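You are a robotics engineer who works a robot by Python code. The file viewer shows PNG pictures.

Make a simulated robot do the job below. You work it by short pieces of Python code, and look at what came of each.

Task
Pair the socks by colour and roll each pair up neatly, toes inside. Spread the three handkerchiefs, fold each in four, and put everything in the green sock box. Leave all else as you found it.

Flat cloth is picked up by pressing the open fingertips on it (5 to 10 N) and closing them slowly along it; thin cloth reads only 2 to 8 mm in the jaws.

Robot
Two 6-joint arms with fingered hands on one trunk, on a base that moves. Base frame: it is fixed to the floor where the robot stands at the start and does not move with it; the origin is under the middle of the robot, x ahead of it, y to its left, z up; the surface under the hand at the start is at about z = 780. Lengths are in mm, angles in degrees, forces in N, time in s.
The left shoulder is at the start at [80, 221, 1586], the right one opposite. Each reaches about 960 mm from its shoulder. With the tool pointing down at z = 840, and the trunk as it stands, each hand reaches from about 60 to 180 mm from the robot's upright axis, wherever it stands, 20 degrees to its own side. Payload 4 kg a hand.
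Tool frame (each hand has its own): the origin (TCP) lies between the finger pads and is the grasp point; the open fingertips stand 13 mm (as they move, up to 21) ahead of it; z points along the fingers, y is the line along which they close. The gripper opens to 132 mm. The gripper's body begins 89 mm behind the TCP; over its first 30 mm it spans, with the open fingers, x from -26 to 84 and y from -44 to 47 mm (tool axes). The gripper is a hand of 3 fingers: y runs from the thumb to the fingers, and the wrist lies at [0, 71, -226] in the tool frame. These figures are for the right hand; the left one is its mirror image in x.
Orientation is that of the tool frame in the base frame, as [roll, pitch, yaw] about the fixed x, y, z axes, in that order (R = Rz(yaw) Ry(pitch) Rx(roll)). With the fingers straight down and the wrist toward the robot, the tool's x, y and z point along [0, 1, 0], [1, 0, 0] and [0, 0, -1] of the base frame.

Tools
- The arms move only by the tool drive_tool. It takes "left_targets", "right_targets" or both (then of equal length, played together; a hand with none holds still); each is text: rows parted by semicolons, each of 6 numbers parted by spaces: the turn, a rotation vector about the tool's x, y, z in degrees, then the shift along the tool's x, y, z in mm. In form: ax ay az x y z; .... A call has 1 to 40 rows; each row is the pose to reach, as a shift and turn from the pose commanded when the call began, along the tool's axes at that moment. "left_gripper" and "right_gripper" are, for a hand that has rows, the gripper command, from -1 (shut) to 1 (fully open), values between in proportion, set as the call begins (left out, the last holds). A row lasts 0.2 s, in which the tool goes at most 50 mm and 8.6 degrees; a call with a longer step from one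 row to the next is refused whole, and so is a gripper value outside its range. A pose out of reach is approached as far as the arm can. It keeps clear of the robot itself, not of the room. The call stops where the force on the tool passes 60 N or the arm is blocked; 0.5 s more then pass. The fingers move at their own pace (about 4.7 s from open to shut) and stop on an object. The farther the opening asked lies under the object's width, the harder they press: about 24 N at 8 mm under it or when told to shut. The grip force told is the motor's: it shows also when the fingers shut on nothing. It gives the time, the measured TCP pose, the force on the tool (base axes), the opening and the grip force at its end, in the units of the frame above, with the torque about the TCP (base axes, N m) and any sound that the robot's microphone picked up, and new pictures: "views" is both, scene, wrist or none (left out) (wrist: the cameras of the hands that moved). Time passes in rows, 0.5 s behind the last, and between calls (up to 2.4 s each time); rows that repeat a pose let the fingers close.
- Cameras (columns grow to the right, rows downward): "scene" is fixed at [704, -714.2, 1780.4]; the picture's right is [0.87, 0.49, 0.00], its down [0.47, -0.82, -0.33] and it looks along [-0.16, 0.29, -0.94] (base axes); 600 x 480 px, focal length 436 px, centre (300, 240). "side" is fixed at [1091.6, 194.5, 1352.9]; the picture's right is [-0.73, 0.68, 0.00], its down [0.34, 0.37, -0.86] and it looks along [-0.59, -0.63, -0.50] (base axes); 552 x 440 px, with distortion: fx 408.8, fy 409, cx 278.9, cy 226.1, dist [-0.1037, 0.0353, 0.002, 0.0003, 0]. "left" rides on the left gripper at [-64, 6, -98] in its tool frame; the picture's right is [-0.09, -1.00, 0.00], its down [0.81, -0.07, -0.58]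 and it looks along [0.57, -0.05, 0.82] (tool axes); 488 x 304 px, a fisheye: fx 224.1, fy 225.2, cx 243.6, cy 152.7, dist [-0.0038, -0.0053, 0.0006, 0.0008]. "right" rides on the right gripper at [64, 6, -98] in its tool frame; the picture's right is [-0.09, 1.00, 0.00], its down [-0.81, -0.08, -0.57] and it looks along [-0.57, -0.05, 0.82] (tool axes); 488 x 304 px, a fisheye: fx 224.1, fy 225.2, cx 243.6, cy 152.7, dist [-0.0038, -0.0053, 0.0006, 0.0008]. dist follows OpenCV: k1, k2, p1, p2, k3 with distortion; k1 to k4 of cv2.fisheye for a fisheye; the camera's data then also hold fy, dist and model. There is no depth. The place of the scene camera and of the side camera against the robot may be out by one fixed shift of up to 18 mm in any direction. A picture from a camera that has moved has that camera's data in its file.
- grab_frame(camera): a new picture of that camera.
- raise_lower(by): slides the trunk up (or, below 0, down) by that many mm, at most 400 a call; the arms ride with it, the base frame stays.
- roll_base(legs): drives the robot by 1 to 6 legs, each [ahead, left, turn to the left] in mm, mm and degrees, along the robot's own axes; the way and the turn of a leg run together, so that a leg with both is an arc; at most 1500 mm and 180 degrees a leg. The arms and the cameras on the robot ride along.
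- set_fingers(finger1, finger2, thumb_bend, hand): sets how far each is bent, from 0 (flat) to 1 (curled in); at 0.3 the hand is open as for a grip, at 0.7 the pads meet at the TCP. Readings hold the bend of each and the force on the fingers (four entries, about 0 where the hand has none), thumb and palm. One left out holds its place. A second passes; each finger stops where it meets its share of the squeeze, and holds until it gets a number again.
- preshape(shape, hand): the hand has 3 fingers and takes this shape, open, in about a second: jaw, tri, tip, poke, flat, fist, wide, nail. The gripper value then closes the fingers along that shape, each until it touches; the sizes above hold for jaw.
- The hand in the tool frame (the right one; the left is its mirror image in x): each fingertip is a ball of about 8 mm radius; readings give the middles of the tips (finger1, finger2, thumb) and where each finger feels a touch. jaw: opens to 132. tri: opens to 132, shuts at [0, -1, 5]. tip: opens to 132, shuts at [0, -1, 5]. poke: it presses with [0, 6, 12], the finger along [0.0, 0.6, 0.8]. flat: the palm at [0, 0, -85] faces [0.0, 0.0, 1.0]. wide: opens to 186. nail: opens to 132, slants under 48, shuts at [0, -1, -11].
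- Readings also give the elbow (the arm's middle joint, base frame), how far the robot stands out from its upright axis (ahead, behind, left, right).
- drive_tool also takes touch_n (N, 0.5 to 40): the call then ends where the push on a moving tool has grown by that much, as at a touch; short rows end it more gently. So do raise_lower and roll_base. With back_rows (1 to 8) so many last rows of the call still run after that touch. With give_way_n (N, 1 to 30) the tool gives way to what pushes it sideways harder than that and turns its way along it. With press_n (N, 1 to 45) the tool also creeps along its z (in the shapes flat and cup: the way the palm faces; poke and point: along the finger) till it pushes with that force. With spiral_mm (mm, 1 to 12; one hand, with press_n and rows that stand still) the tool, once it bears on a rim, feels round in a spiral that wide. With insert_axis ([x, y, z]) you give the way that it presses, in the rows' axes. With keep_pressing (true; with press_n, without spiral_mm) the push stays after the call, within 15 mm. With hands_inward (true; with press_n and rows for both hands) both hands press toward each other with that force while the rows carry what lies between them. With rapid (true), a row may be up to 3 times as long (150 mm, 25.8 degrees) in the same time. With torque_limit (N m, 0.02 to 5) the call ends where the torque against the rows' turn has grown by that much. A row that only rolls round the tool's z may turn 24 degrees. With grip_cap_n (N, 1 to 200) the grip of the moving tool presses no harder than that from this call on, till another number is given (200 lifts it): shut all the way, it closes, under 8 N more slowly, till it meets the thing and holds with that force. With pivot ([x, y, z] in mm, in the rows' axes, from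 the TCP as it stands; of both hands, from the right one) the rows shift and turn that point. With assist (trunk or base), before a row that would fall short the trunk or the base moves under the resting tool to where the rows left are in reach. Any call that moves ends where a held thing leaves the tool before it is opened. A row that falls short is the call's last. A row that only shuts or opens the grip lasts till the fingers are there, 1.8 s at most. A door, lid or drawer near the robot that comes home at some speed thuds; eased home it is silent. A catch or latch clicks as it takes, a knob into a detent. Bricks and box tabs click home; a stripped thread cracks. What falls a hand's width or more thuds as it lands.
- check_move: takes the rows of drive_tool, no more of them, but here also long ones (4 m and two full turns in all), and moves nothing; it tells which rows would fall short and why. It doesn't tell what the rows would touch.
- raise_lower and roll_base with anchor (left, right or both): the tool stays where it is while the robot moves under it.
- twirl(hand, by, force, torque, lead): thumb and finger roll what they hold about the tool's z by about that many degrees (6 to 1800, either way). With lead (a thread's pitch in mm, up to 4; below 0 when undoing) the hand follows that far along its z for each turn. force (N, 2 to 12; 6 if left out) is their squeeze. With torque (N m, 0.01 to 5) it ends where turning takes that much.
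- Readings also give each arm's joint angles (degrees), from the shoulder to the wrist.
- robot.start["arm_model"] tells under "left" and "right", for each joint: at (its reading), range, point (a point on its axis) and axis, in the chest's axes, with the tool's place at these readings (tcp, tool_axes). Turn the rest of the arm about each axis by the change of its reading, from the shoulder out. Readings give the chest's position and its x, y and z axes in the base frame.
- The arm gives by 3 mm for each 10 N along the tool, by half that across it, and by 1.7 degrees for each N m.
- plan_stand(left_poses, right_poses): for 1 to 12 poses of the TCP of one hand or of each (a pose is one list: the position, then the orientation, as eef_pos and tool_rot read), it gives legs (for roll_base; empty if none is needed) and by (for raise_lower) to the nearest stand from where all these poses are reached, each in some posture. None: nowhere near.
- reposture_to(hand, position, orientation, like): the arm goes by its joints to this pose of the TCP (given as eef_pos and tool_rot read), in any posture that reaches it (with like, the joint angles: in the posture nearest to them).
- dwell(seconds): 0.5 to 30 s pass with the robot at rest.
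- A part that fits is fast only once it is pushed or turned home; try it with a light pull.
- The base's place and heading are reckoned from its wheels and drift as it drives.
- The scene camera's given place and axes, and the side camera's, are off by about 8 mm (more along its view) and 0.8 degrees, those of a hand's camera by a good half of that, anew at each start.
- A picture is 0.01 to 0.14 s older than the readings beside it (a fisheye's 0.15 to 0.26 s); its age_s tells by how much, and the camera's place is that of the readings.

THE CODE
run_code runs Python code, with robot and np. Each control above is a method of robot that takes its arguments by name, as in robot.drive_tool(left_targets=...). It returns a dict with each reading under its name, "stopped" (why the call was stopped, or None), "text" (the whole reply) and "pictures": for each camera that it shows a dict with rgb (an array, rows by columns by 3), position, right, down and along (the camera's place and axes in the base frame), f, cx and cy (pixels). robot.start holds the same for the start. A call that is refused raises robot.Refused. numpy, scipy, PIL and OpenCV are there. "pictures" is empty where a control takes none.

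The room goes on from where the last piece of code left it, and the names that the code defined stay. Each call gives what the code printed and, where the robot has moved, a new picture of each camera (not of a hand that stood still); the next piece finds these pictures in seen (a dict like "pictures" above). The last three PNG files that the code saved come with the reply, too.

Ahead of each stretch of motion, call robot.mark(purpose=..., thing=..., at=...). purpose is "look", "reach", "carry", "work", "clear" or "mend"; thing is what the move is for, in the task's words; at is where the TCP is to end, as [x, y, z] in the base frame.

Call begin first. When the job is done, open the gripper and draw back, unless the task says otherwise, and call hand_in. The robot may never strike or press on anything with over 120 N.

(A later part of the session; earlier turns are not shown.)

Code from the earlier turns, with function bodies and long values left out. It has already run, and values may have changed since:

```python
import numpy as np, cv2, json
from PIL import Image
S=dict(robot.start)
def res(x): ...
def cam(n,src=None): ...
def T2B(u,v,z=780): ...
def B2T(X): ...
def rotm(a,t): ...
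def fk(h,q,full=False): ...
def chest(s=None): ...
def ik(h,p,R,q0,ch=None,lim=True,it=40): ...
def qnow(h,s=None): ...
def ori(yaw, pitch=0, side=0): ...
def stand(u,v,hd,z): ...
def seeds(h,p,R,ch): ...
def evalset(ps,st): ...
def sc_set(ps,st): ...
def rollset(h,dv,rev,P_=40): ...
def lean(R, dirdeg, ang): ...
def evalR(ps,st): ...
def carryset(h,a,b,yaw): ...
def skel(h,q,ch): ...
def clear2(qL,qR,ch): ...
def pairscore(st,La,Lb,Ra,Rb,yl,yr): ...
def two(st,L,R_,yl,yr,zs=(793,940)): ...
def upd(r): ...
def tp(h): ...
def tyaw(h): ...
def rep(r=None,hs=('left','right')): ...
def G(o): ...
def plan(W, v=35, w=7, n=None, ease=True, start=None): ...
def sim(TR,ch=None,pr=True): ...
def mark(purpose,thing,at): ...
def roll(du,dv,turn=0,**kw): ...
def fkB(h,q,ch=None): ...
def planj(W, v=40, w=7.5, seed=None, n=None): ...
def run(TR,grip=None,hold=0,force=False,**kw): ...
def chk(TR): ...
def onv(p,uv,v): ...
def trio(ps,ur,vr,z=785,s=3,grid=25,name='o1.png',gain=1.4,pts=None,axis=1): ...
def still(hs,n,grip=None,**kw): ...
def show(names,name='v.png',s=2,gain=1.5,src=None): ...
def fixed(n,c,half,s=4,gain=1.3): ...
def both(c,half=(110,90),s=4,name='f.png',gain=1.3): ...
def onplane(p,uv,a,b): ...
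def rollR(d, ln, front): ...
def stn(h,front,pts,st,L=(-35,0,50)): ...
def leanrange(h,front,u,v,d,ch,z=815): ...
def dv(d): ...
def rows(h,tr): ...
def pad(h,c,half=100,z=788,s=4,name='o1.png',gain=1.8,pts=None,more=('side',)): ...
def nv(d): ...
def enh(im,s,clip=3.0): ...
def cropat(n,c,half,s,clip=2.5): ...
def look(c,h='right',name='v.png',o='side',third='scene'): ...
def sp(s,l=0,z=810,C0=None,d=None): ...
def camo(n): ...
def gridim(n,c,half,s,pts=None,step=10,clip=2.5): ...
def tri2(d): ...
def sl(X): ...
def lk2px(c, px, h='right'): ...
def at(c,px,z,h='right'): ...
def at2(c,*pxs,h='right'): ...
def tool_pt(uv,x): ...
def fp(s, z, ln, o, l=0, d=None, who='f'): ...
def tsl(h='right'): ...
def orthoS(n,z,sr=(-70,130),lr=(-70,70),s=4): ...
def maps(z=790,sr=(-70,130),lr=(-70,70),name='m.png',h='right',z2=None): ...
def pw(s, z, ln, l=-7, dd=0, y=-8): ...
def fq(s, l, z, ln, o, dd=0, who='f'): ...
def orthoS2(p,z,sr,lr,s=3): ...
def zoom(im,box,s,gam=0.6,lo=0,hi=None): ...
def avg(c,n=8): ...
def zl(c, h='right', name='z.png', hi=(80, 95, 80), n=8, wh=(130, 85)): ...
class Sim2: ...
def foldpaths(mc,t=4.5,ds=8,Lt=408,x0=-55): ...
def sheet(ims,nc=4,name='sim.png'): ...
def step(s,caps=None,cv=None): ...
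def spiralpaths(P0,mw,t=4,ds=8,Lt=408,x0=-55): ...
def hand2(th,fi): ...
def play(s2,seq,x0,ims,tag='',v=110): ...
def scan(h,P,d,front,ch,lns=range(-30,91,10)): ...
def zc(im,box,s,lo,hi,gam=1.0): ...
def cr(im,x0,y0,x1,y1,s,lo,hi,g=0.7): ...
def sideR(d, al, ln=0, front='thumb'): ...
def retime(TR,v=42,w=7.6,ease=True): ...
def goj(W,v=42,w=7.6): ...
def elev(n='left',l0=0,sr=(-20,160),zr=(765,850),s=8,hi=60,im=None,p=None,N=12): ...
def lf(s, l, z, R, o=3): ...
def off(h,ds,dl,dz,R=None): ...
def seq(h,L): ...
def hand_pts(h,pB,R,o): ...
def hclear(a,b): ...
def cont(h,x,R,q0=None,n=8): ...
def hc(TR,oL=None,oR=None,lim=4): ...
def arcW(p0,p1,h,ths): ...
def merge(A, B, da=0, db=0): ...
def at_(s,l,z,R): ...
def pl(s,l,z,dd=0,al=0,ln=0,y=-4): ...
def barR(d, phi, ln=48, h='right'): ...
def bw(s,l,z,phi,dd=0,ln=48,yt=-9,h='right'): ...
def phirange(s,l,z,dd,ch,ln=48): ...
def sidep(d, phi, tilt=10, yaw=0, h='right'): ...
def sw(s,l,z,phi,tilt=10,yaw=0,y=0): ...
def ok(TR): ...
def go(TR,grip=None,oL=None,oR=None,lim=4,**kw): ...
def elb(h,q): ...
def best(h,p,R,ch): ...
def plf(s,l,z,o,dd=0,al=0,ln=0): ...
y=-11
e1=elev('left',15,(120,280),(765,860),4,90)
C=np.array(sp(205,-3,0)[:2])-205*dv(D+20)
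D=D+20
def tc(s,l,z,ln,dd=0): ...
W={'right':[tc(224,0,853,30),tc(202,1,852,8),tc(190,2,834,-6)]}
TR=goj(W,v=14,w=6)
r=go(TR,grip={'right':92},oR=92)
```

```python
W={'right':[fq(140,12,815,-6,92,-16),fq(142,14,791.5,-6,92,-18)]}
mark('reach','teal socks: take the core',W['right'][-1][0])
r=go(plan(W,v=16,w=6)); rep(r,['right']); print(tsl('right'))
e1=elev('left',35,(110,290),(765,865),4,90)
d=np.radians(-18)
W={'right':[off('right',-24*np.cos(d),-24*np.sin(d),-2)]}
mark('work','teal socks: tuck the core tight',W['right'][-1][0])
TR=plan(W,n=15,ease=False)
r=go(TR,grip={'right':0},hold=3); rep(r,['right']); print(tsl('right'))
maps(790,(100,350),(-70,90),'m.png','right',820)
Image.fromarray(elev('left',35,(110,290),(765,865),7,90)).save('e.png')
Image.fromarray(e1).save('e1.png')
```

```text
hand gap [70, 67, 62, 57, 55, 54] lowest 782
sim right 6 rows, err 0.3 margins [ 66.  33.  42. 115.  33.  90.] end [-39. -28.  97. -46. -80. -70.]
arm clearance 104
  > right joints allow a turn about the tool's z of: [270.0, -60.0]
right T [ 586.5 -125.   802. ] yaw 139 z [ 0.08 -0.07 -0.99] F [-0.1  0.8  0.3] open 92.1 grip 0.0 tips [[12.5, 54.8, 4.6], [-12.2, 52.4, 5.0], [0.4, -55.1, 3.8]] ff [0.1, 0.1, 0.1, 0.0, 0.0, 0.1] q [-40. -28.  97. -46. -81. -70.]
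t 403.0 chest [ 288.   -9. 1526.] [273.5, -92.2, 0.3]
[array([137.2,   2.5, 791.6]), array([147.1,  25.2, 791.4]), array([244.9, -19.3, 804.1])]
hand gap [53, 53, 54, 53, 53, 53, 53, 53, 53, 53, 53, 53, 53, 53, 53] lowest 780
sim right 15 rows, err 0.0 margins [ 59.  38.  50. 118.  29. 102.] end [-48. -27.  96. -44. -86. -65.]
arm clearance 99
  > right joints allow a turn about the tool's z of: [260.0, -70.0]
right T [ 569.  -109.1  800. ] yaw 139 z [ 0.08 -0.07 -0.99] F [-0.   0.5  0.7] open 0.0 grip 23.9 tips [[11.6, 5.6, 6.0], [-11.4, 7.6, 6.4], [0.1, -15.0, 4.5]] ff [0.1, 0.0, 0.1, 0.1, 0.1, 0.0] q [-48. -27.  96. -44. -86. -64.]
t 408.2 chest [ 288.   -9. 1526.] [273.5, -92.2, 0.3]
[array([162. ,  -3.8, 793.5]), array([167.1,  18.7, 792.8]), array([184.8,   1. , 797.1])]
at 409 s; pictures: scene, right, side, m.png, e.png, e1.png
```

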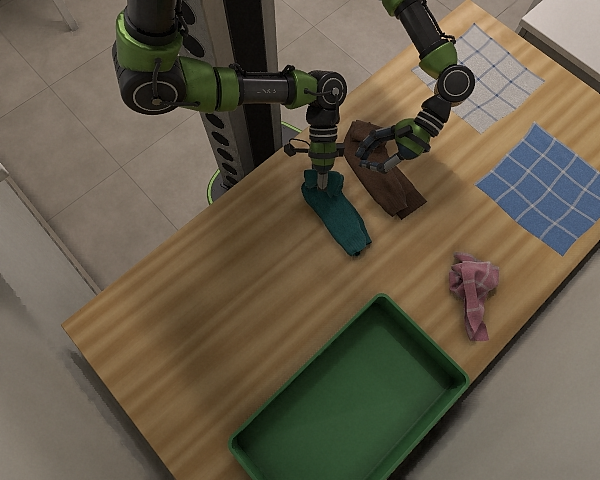

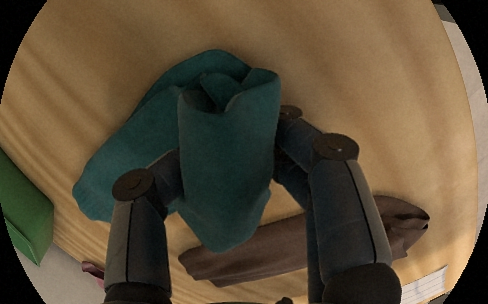

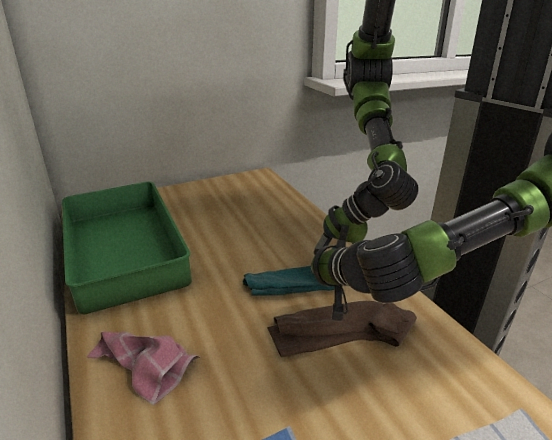

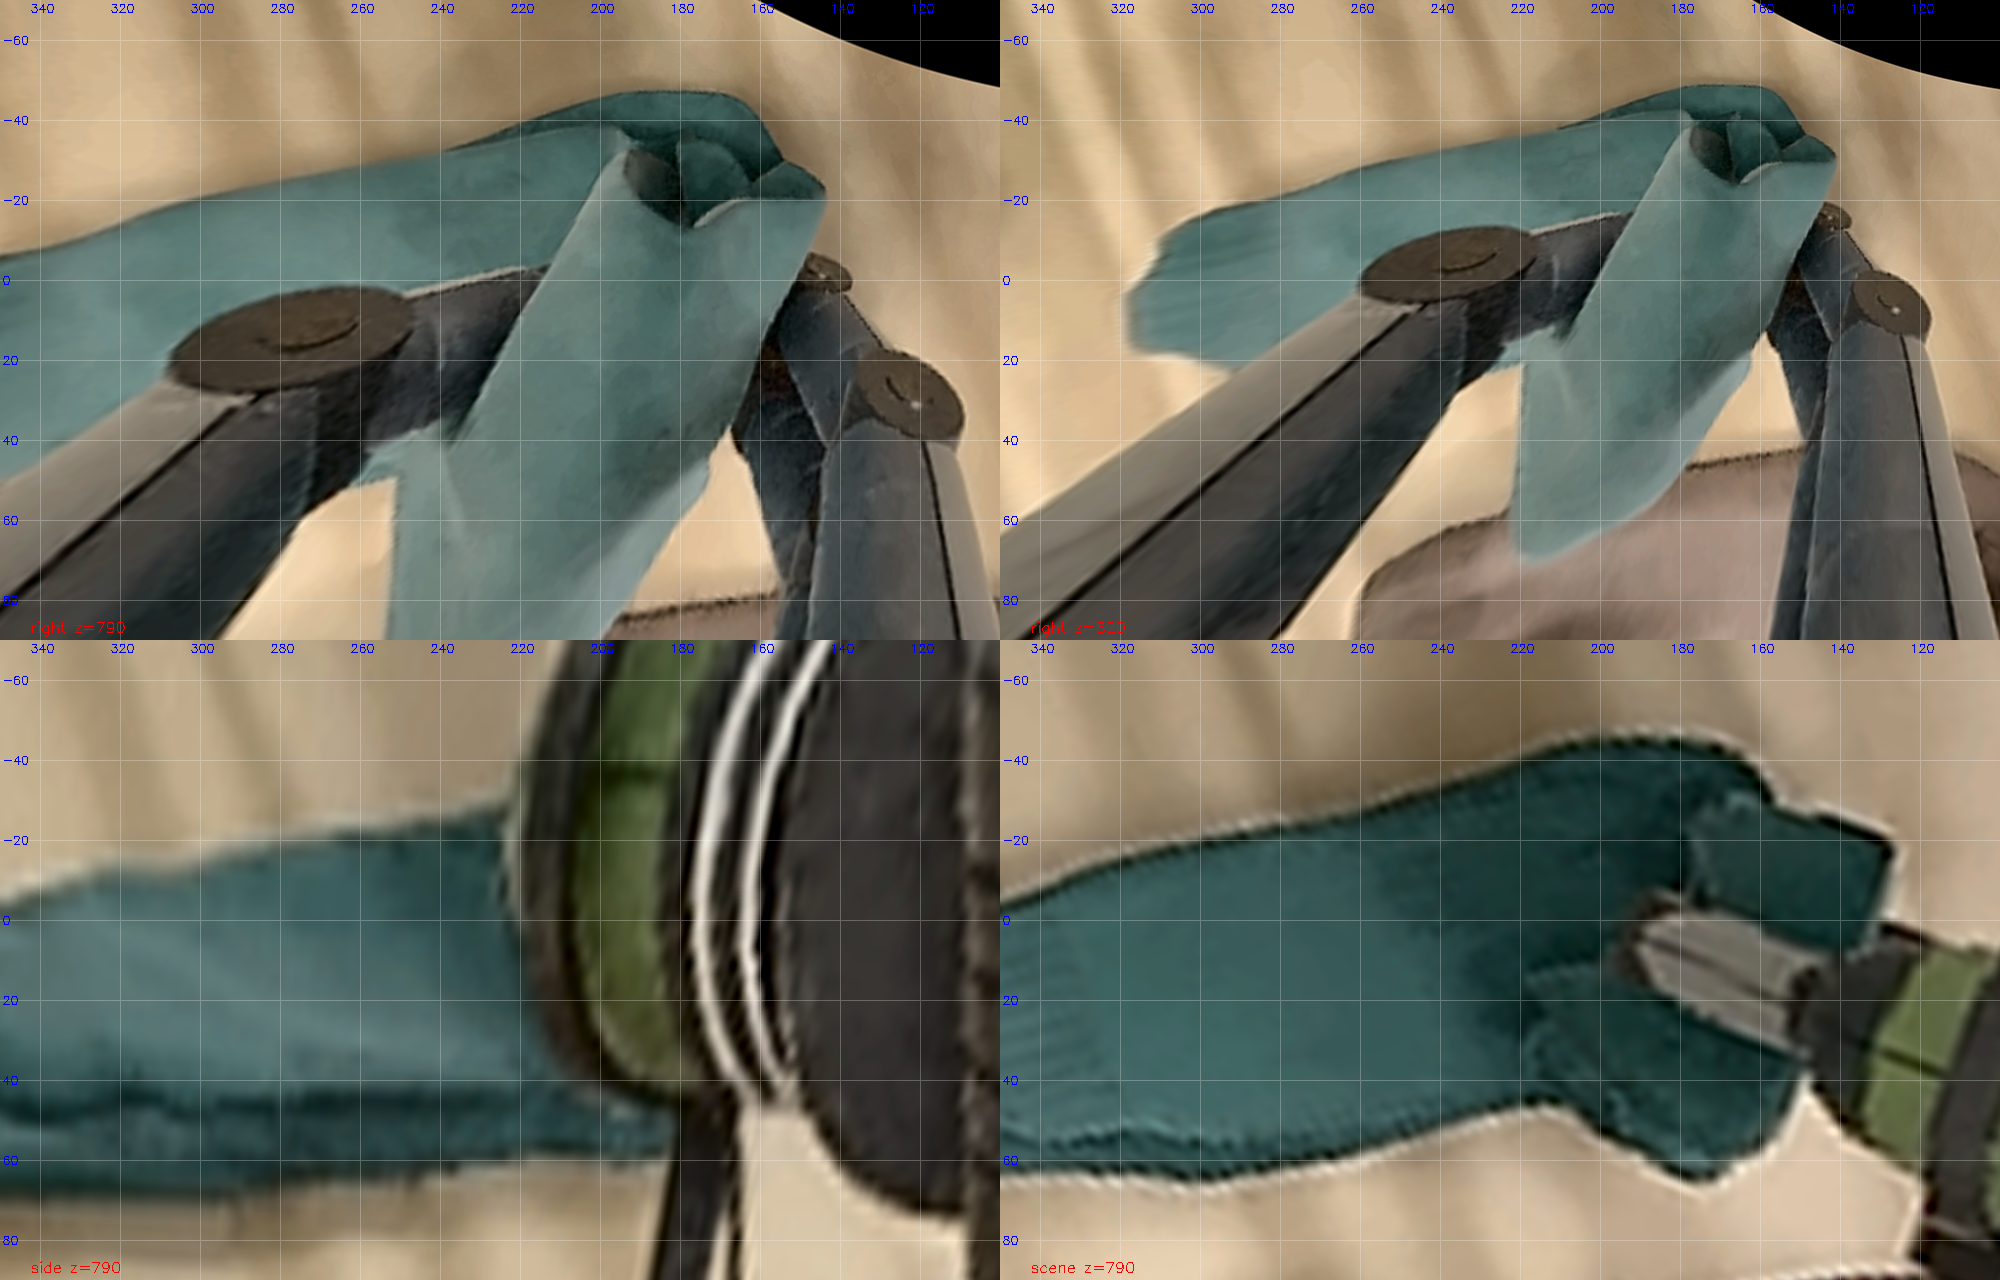

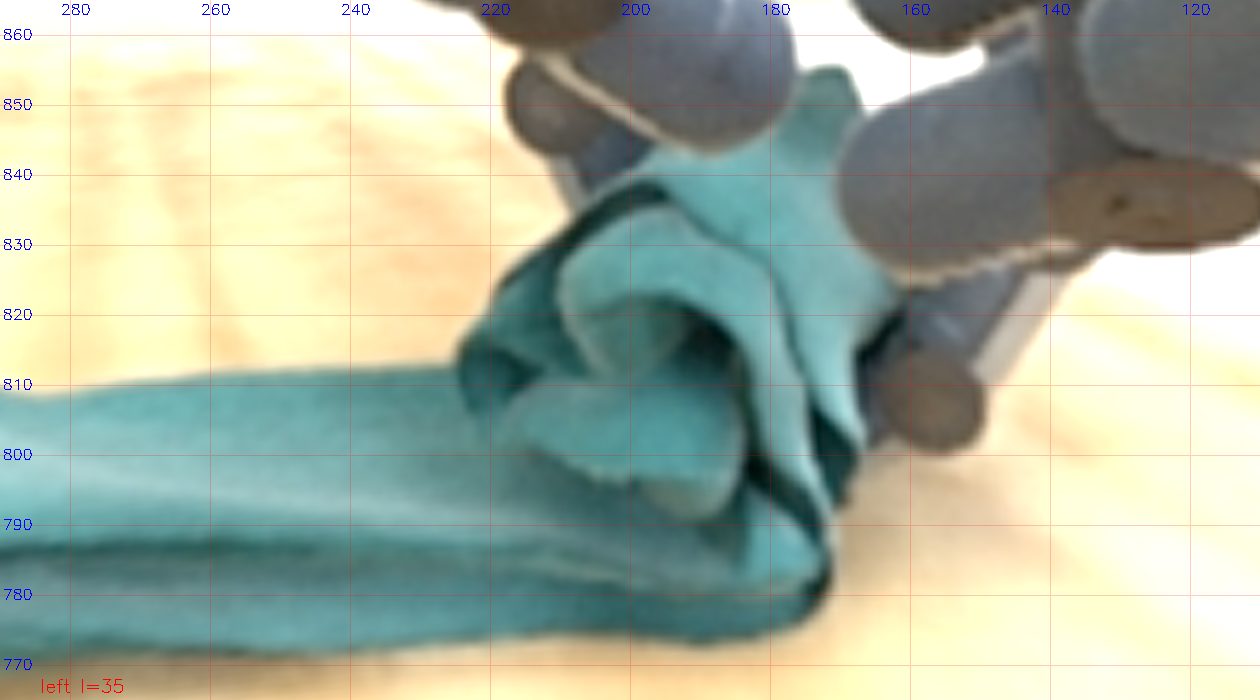

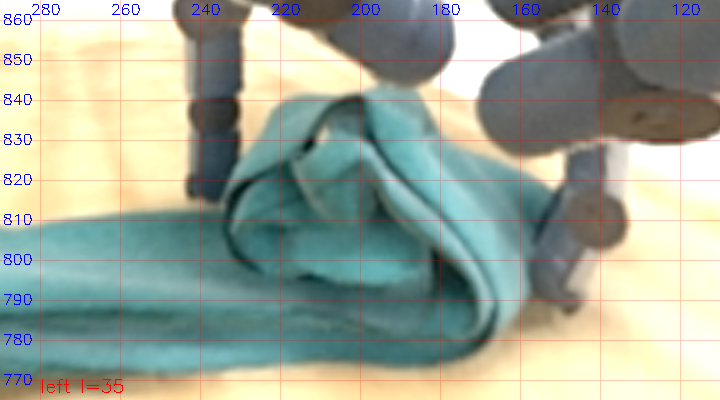

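```python
ch=chest()
for dd in (5,10,15,20):
    for ln in (45,55,65,75):
        P,R=pw(205,820,ln,3,dd,-4); m,q=best('right',T2B(*P),R,ch); print(dd,ln,round(m),np.round(q),end=' | ')
    print()
print(S['right_joint angles'])
print([ (j['range']) for j in (robot.start['arm_model']['right']['joints'] if 'joints' in robot.start['arm_model']['right'] else [])])
```

```text
5 45 9 [   9.  -12.   89.    2.  -81. -155.] | 5 55 12 [  12.   -6.   79.    6.  -87. -158.] | 5 65 11 [  14.    1.   66.    9.  -91. -161.] | 5 75 9 [  15.    9.   50.   11.  -92. -163.] | 
10 45 10 [   7.  -12.   88.    2.  -81. -158.] | 10 55 11 [  10.   -5.   78.    5.  -87. -161.] | 10 65 9 [  11.    2.   65.    8.  -91. -163.] | 10 75 6 [  13.   10.   48.   10.  -92. -166.] | 
15 45 10 [   5.  -11.   88.    2.  -81. -161.] | 15 55 8 [   7.   -5.   78.    4.  -87. -164.] | 15 65 6 [   9.    2.   65.    7.  -91. -166.] | 15 75 4 [  10.   11.   47.    8.  -92. -168.] | 
20 45 8 [   3.  -11.   87.    1.  -82. -164.] | 20 55 6 [   5.   -4.   77.    4.  -88. -166.] | 20 65 4 [   6.    3.   64.    6.  -91. -168.] | 20 75 2 [   7.   12.   45.    7.  -92. -170.] | 
[-48.2, -27.4, 0.0, 96.3, -44.1, -86.2, -64.4]
[]
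at 409 s; pictures: none, as the robot has not moved
```

```python
y=-4
W={'right':[pw(175,808,10,4,-13,y),pw(182,822,36,2,-2,y),pw(194,830,60,-1,9,y),pw(203,828,70,-2,14,y)]}
TR=goj(W,v=20,w=7)
mark('work','teal socks: roll on',W['right'][-1][0])
r=go(TR); rep(r,['right'])
print(tsl('right'))
maps(790,(130,380),(-70,90),'m.png','right',820)
Image.fromarray(elev('left',35,(130,310),(765,875),7,90)).save('e.png')
```

```text
right path box [ 556. -130.  800.] [ 599. -102.  836.]
hand gap [53, 51, 52, 64, 69, 68, 64, 60, 62, 65, 67, 67, 68, 68] lowest 787
sim right 14 rows, err 0.1 margins [ 63.  36.  44. 121.  21.   6.] end [  10.    5.   60.    8.  -94. -166.]
arm clearance 95
  > right joints allow a turn about the tool's z of: [70.0, 0.0]
right T [ 598.  -129.9  833.2] yaw 171 z [-0.93  0.15 -0.34] F [-0.4 -1.1 -1.9] open 0.3 grip 24.2 tips [[11.7, 7.2, 6.9], [-12.3, 6.4, 7.0], [0.0, -12.0, 3.3]] ff [0.0, 0.0, 0.0, 0.1, 0.0, 0.0] q [  11.    4.   62.    8.  -94. -166.]
t 412.1 chest [ 289.   -9. 1526.] [273.5, -92.2, 0.3]
[array([199.1, -15.6, 837.6]), array([193.5,   7.7, 836.9]), array([205.9,  -1.8, 820.8])]
at 412 s; pictures: scene, right, side, m.png, e.png
```

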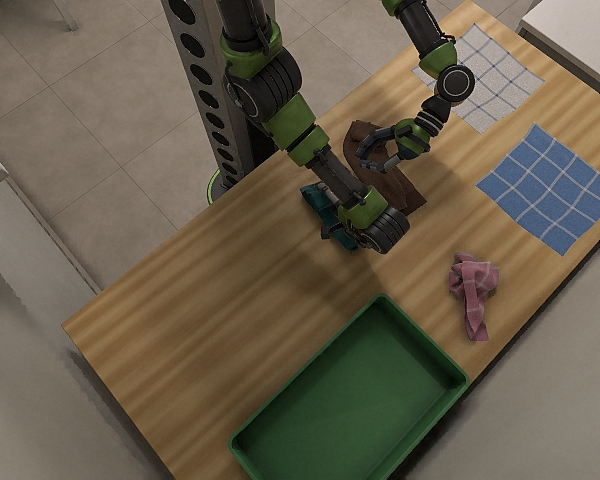

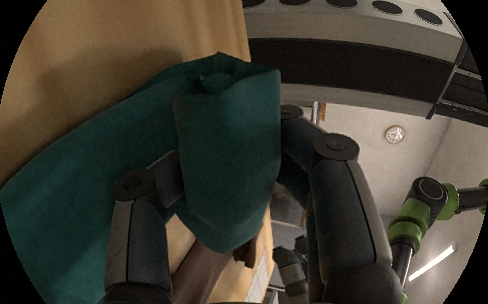

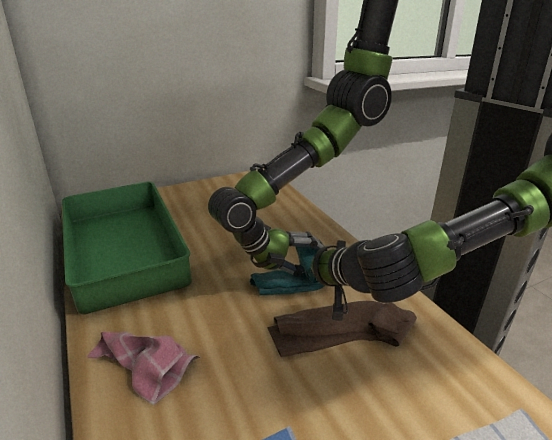

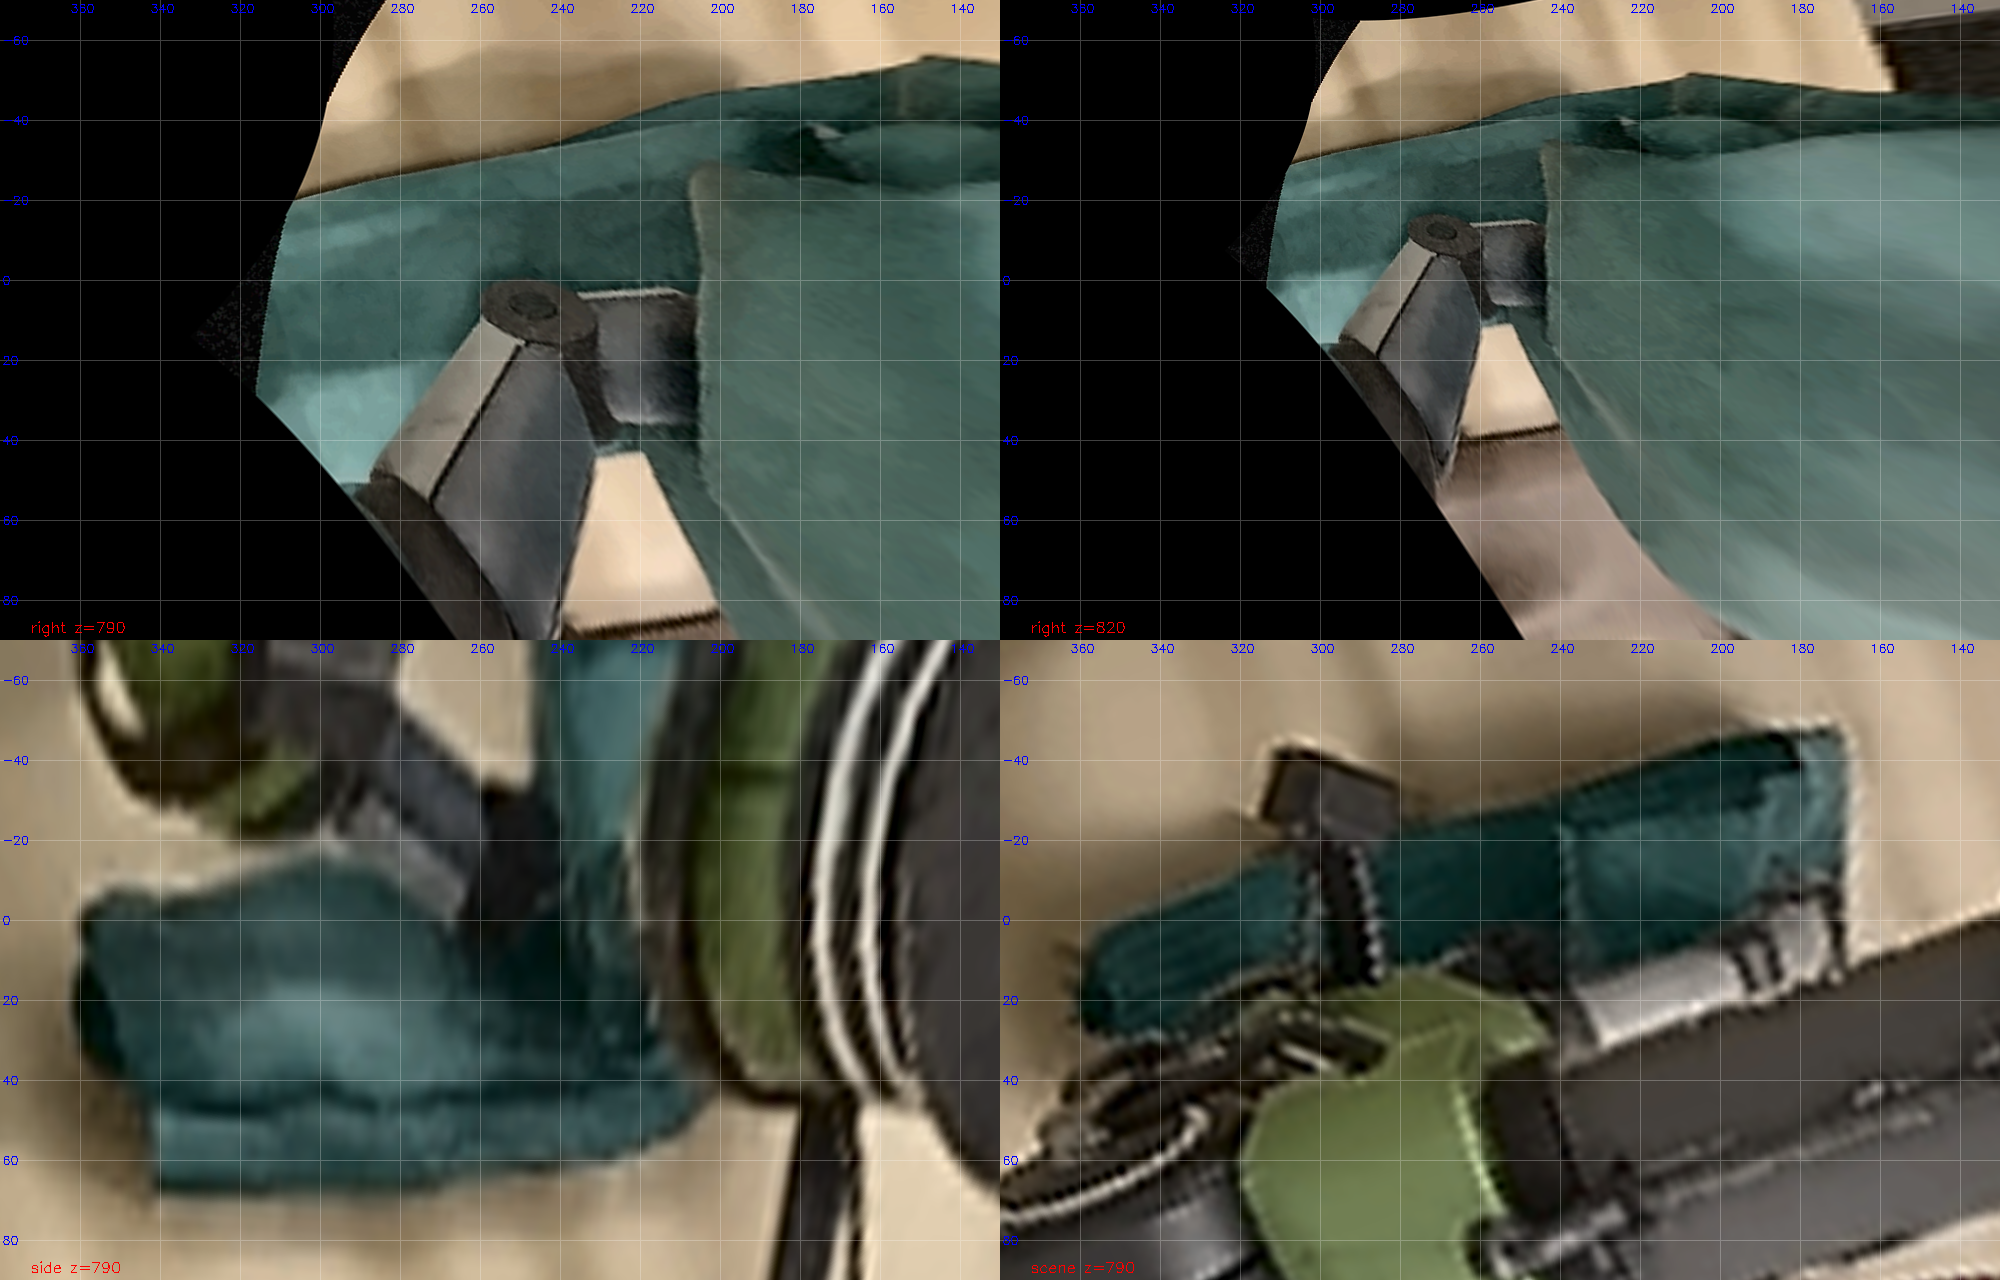

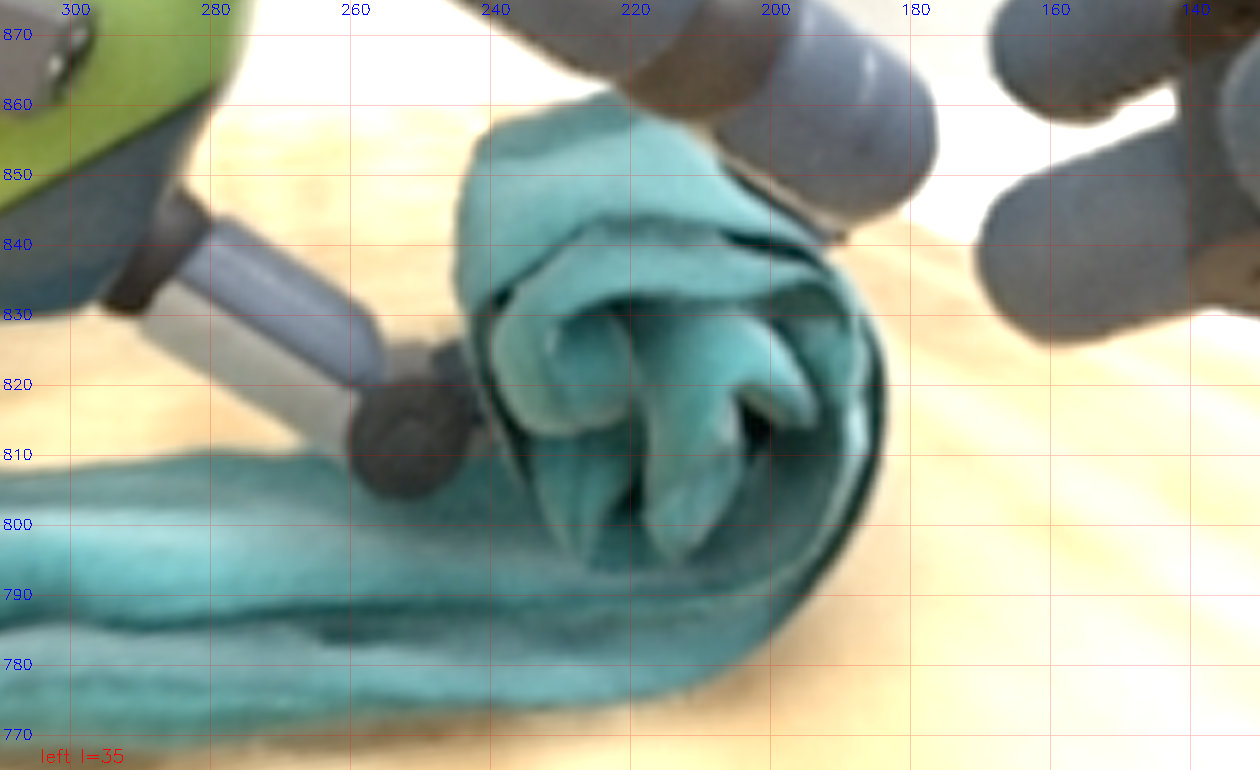

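```python
W={'right':[pw(218,816,62,1,14,y)]}
mark('work','teal socks: set the roll down',W['right'][-1][0])
r=go(plan(W,v=10,w=5)); print(tsl('right'))
e1=elev('left',35,(130,310),(765,875),4,90)
C=np.array(sp(218,2,0)[:2])-218*dv(D+13); D=D+13; print(C,D)
W={'right':[off('right',2,0,2),off('right',20,0,5),off('right',44,0,10)]}
mark('clear','teal socks',W['right'][-1][0])
TR=plan(W,v=8,w=5)
r=go(TR,grip={'right':26},oR=26); rep(r,['right']); print(tsl('right'))
maps(790,(130,380),(-80,80),'m.png','right',820)
Image.fromarray(elev('left',35,(130,310),(765,875),7,90)).save('e.png')
Image.fromarray(e1).save('e1.png')
```

```text
hand gap [69, 69, 69, 69] lowest 788
sim right 4 rows, err 0.3 margins [ 96.  68.  60. 157.  22.   6.] end [  10.    2.   66.    6.  -89. -166.]
arm clearance 114
[array([214.3, -11.7, 824.9]), array([208.9,  11.7, 824.1]), array([223.4,   2.6, 809.7])]
[396.85915454 -93.38358928] -10
hand gap [69, 69, 70, 71, 73, 75, 76, 77] lowest 784
sim right 8 rows, err 0.1 margins [ 95.  68.  58. 158.  25.   5.] end [  12.    8.   60.    5.  -90. -167.]
arm clearance 119
  > right joints allow a turn about the tool's z of: [70.0, 0.0]
right T [ 656.8 -140.1  831.6] yaw 171 z [-0.87  0.14 -0.47] F [-0.4 -1.8 -1.3] open 27.1 grip 0.1 tips [[11.7, 20.9, 4.7], [-11.4, 20.5, 5.1], [0.7, -21.5, 3.8]] ff [0.0, 0.0, 0.0, 0.1, 0.0, 0.0] q [  12.    8.   61.    5.  -90. -167.]
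t 415.6 chest [ 289.   -9. 1526.] [273.5, -92.2, 0.3]
[array([250.3, -12.7, 847.9]), array([249.8,  10.4, 847.3]), array([270.8,  -1.5, 810.8])]
at 416 s; pictures: scene, right, side, m.png, e.png, e1.png
```

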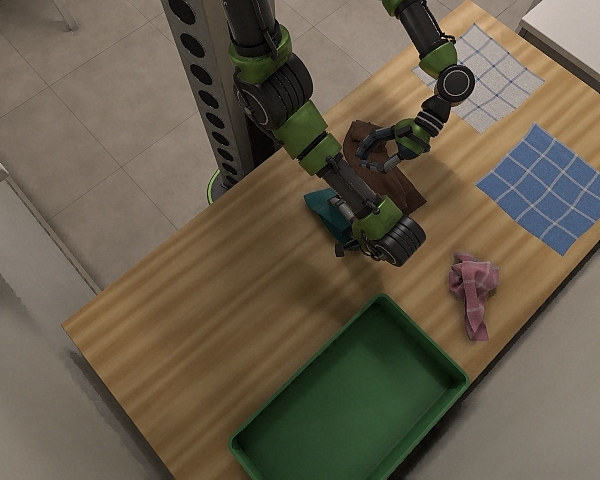

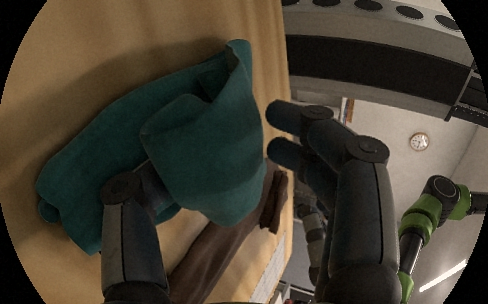

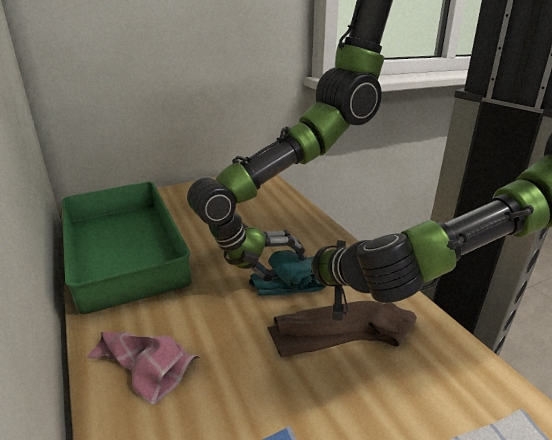

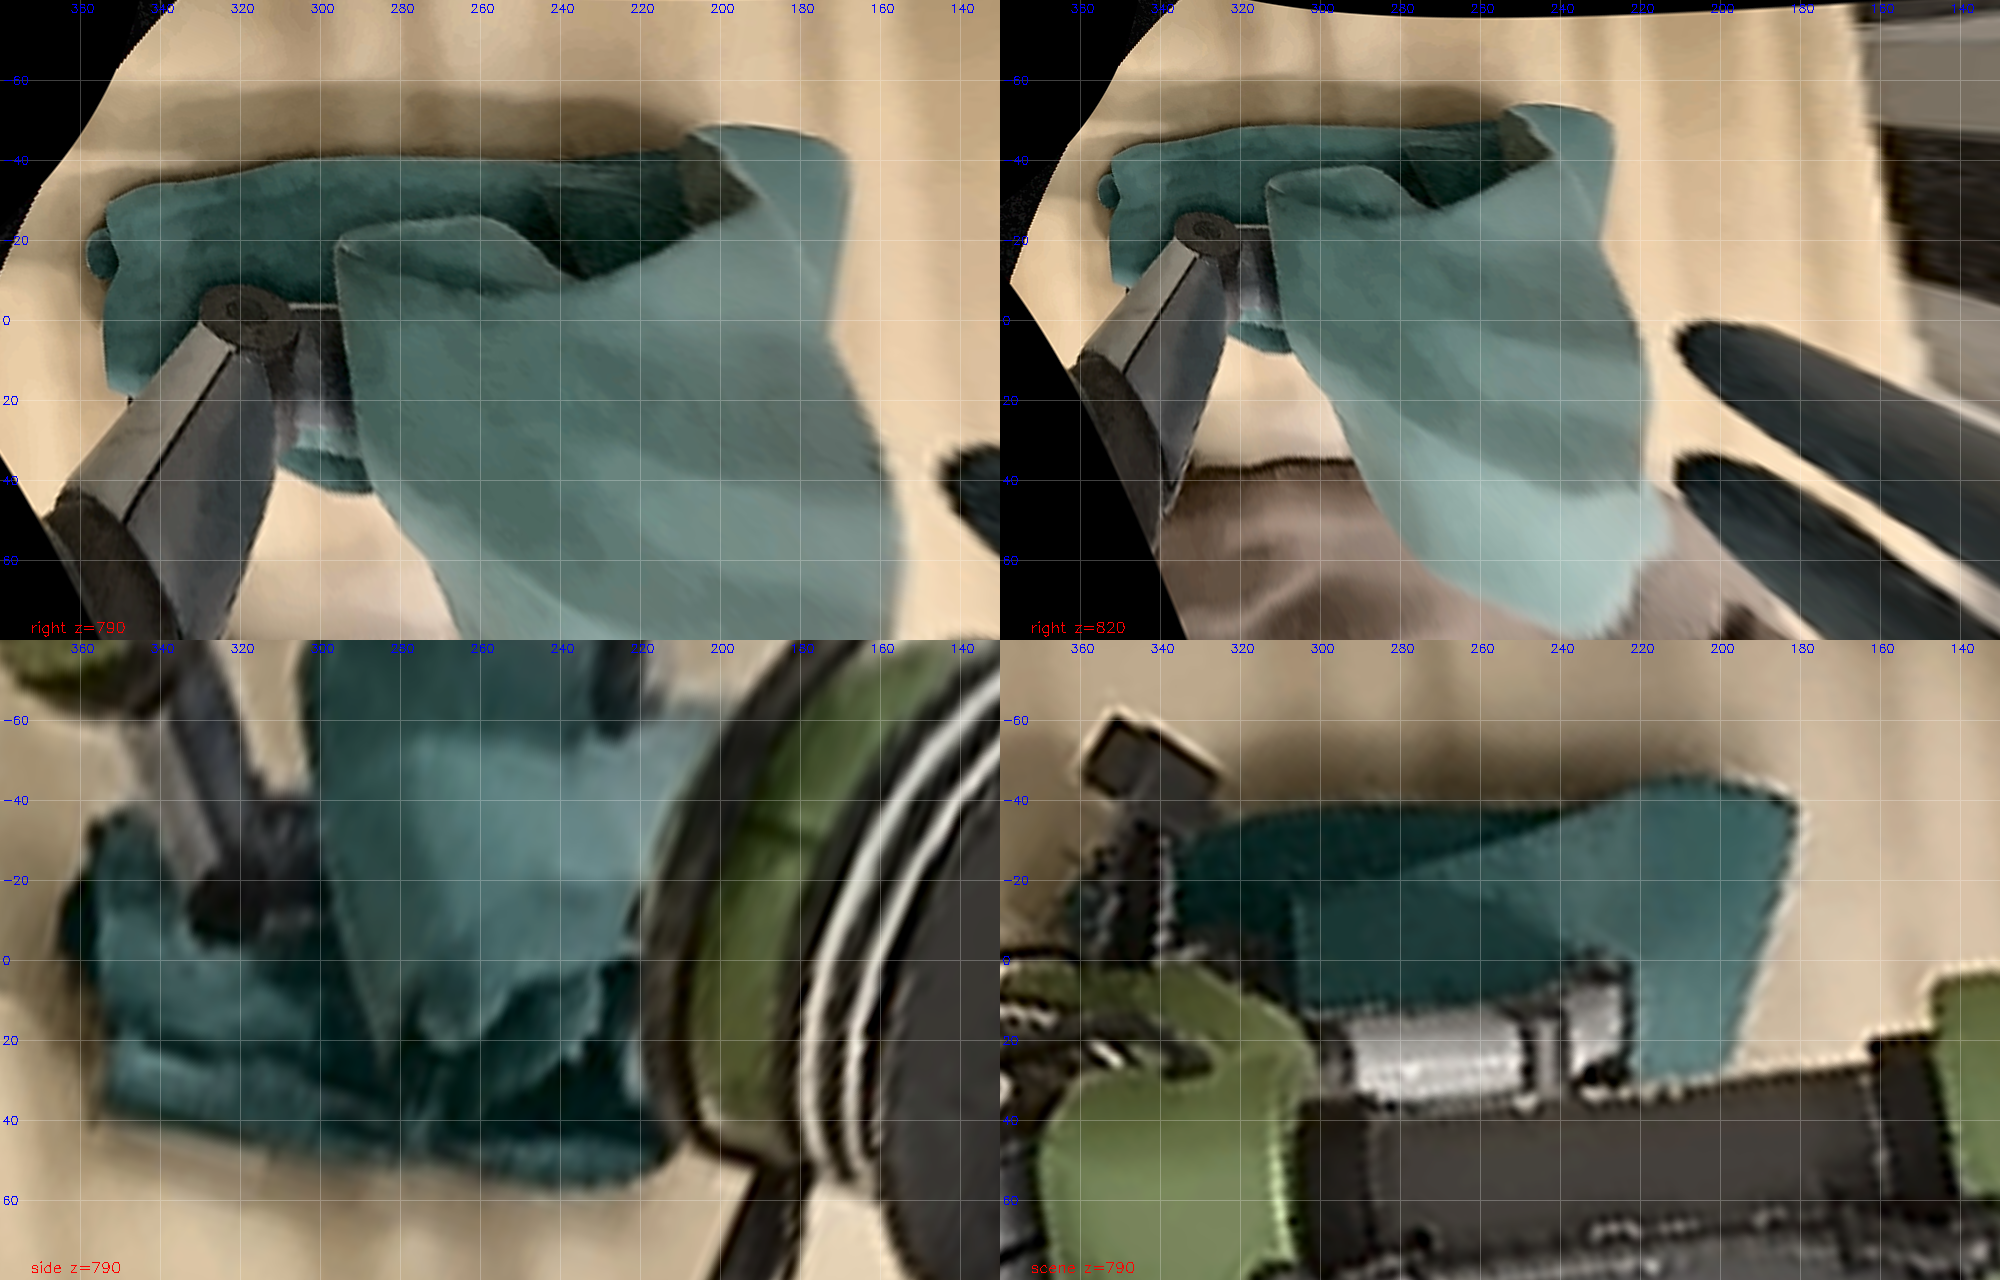

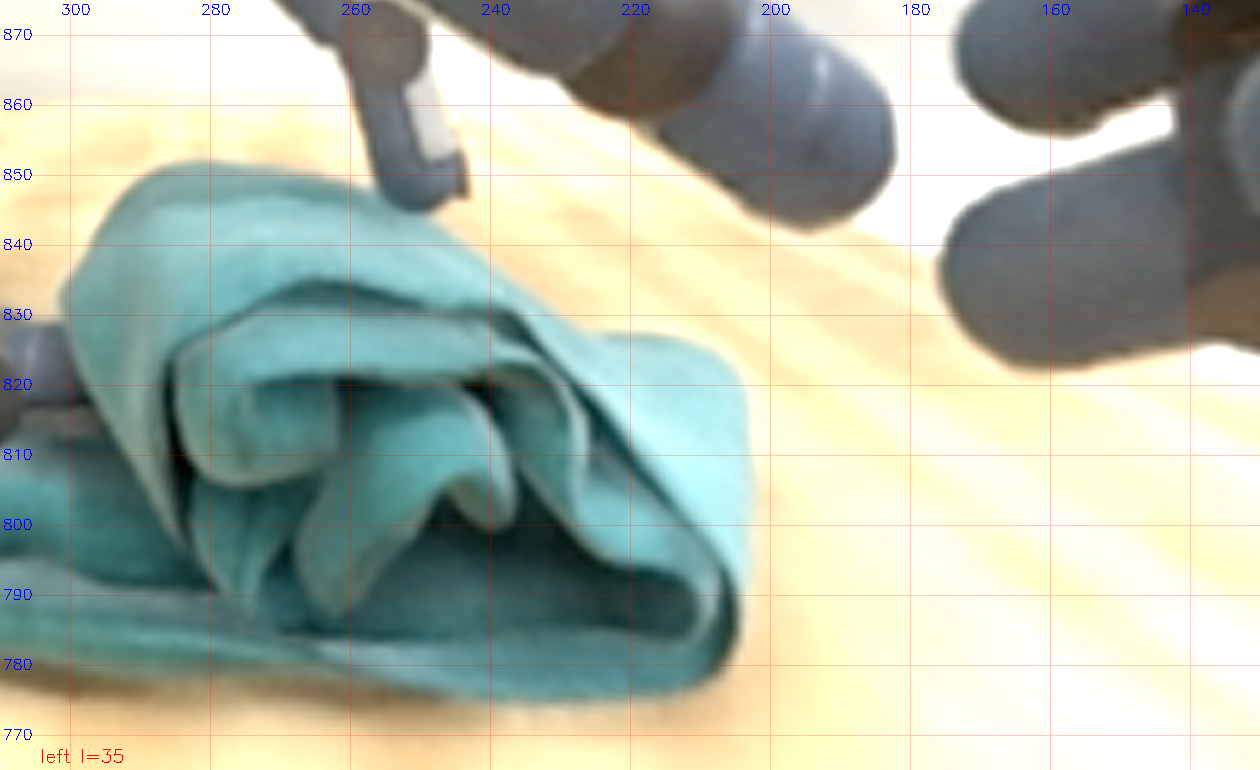

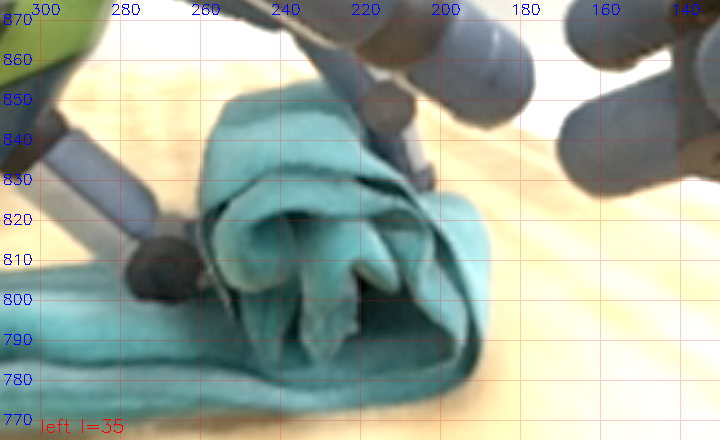

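```python
ch=chest()
for hd in (-38,-30,-22,-15):
    for al in (50,58):
        R=sideR(hd,al,0); P,_=lf(230,28,814,R); m,q=best('left',T2B(*P),R,ch); print(hd,al,round(m),np.round(q))
RL=sideR(-24,52,0)
WR=[fq(250,-3,806,60,38,0,'t'),fq(228,-4,801,56,48,0,'t'),fq(228,-4,801,56,48,0,'t')]
WL=[lf(205,70,856,sideR(-32,51,0)),lf(226,42,846,RL),lf(228,30,816,RL)]
TR=plan({'right':WR,'left':WL},v=14,w=5)
try:
    hc(TR,3,48); print(ok(TR))
except Exception as e: print(e)
```

```text
-38 50 34 [-39.  16.  44.  75. -49. 136.]
-38 58 14 [-37.  25.  24.  88. -55. 123.]
-30 50 31 [-40.  11.  51.  76. -43. 141.]
-30 58 29 [-37.  16.  39.  88. -48. 131.]
-22 50 25 [-41.   6.  57.  76. -35. 147.]
-22 58 37 [-38.  10.  48.  90. -41. 135.]
-15 50 20 [-43.   3.  61.  75. -28. 152.]
-15 58 31 [-39.   5.  53.  93. -34. 137.]
hand gap [68, 57, 45, 33, 23, 12, 9, 11, 12, 13, 13] lowest 787
True
at 416 s; pictures: scene, side
```

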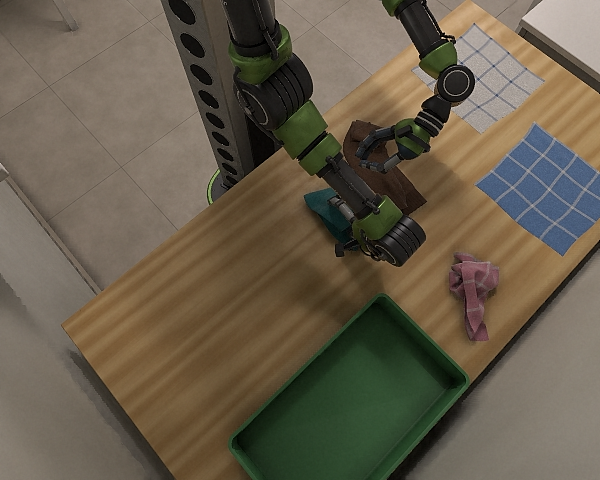

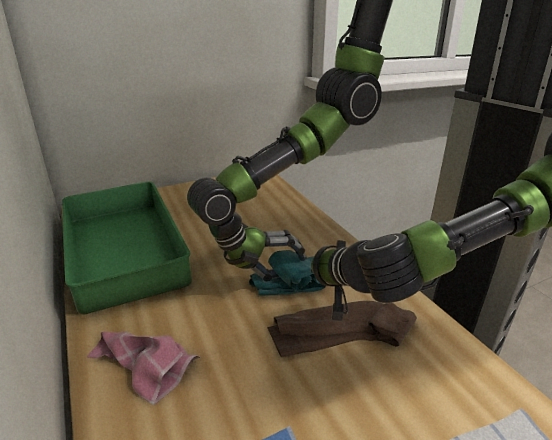

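```python
RL=sideR(-15,54,0)
WR=[fq(252,-4,812,61,36,0,'t'),fq(231,-6,811,59,46,0,'t'),fq(229,-6,803,56,48,0,'t')]
WL=[lf(190,84,858,sideR(-30,51,0)),lf(212,66,856,sideR(-20,53,0)),lf(224,52,850,RL)]
TR=plan({'right':WR,'left':WL},v=10,w=4)
mark('mend','teal socks: take the slack out of the roll',WR[-1][0])
r=go(TR,grip={'right':48},oL=3,oR=48); rep(r); print(tsl('right'),tsl('left'))
maps(790,(130,380),(-80,80),'m.png','right',820)
Image.fromarray(elev('left',38,(150,330),(765,875),7,90)).save('e.png')
```

```text
hand gap [71, 65, 57, 50, 42, 37, 31, 26, 22, 20, 18] lowest 788
sim right 11 rows, err 0.2 margins [ 95.  62.  59. 159.  23.   5.] end [  10.   -4.   78.    4.  -89. -165.]
sim left 11 rows, err 0.3 margins [70. 64. 67. 92. 52. 15.] end [-37.  -1.  71.  72. -36. 157.]
arm clearance 57
  > left joints allow a turn about the tool's z of: [100.0, 0.0]
  > right joints allow a turn about the tool's z of: [70.0, 0.0]
left T [635.  -86.3 862.3] yaw 165 z [-0.21 -0.78 -0.59] F [ 1.6  2.6 -1. ] open 3.0 grip 0.2 tips [[-12.0, 9.0, 4.6], [11.9, 10.5, 4.7], [-0.1, -11.3, 3.4]] ff [0.1, 0.1, 0.0, 0.0, 0.0, 0.1] q [-37.  -2.  72.  72. -36. 157.]
right T [ 607.2 -136.8  831.8] yaw 170 z [-0.82  0.14 -0.56] F [ 0.  -1.1 -0.6] open 48.5 grip 0.1 tips [[12.2, 31.8, 4.4], [-12.1, 31.9, 5.5], [-0.4, -32.8, 3.4]] ff [0.0, 0.0, 0.0, 0.0, 0.0, 0.0] q [  10.   -4.   78.    4.  -89. -165.]
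t 418.6 chest [ 289.   -9. 1526.] [273.5, -92.2, 0.3]
[array([193.4, -18.5, 855.7]), array([192.3,   5.8, 855.2]), array([230.2,  -5.7, 802.7])] [array([224.6,  52.5, 849.9]), array([221.9,  38.5, 869.2]), array([244.3,  44.7, 860.2])]
at 419 s; pictures: scene, right, left, side, m.png, e.png
```

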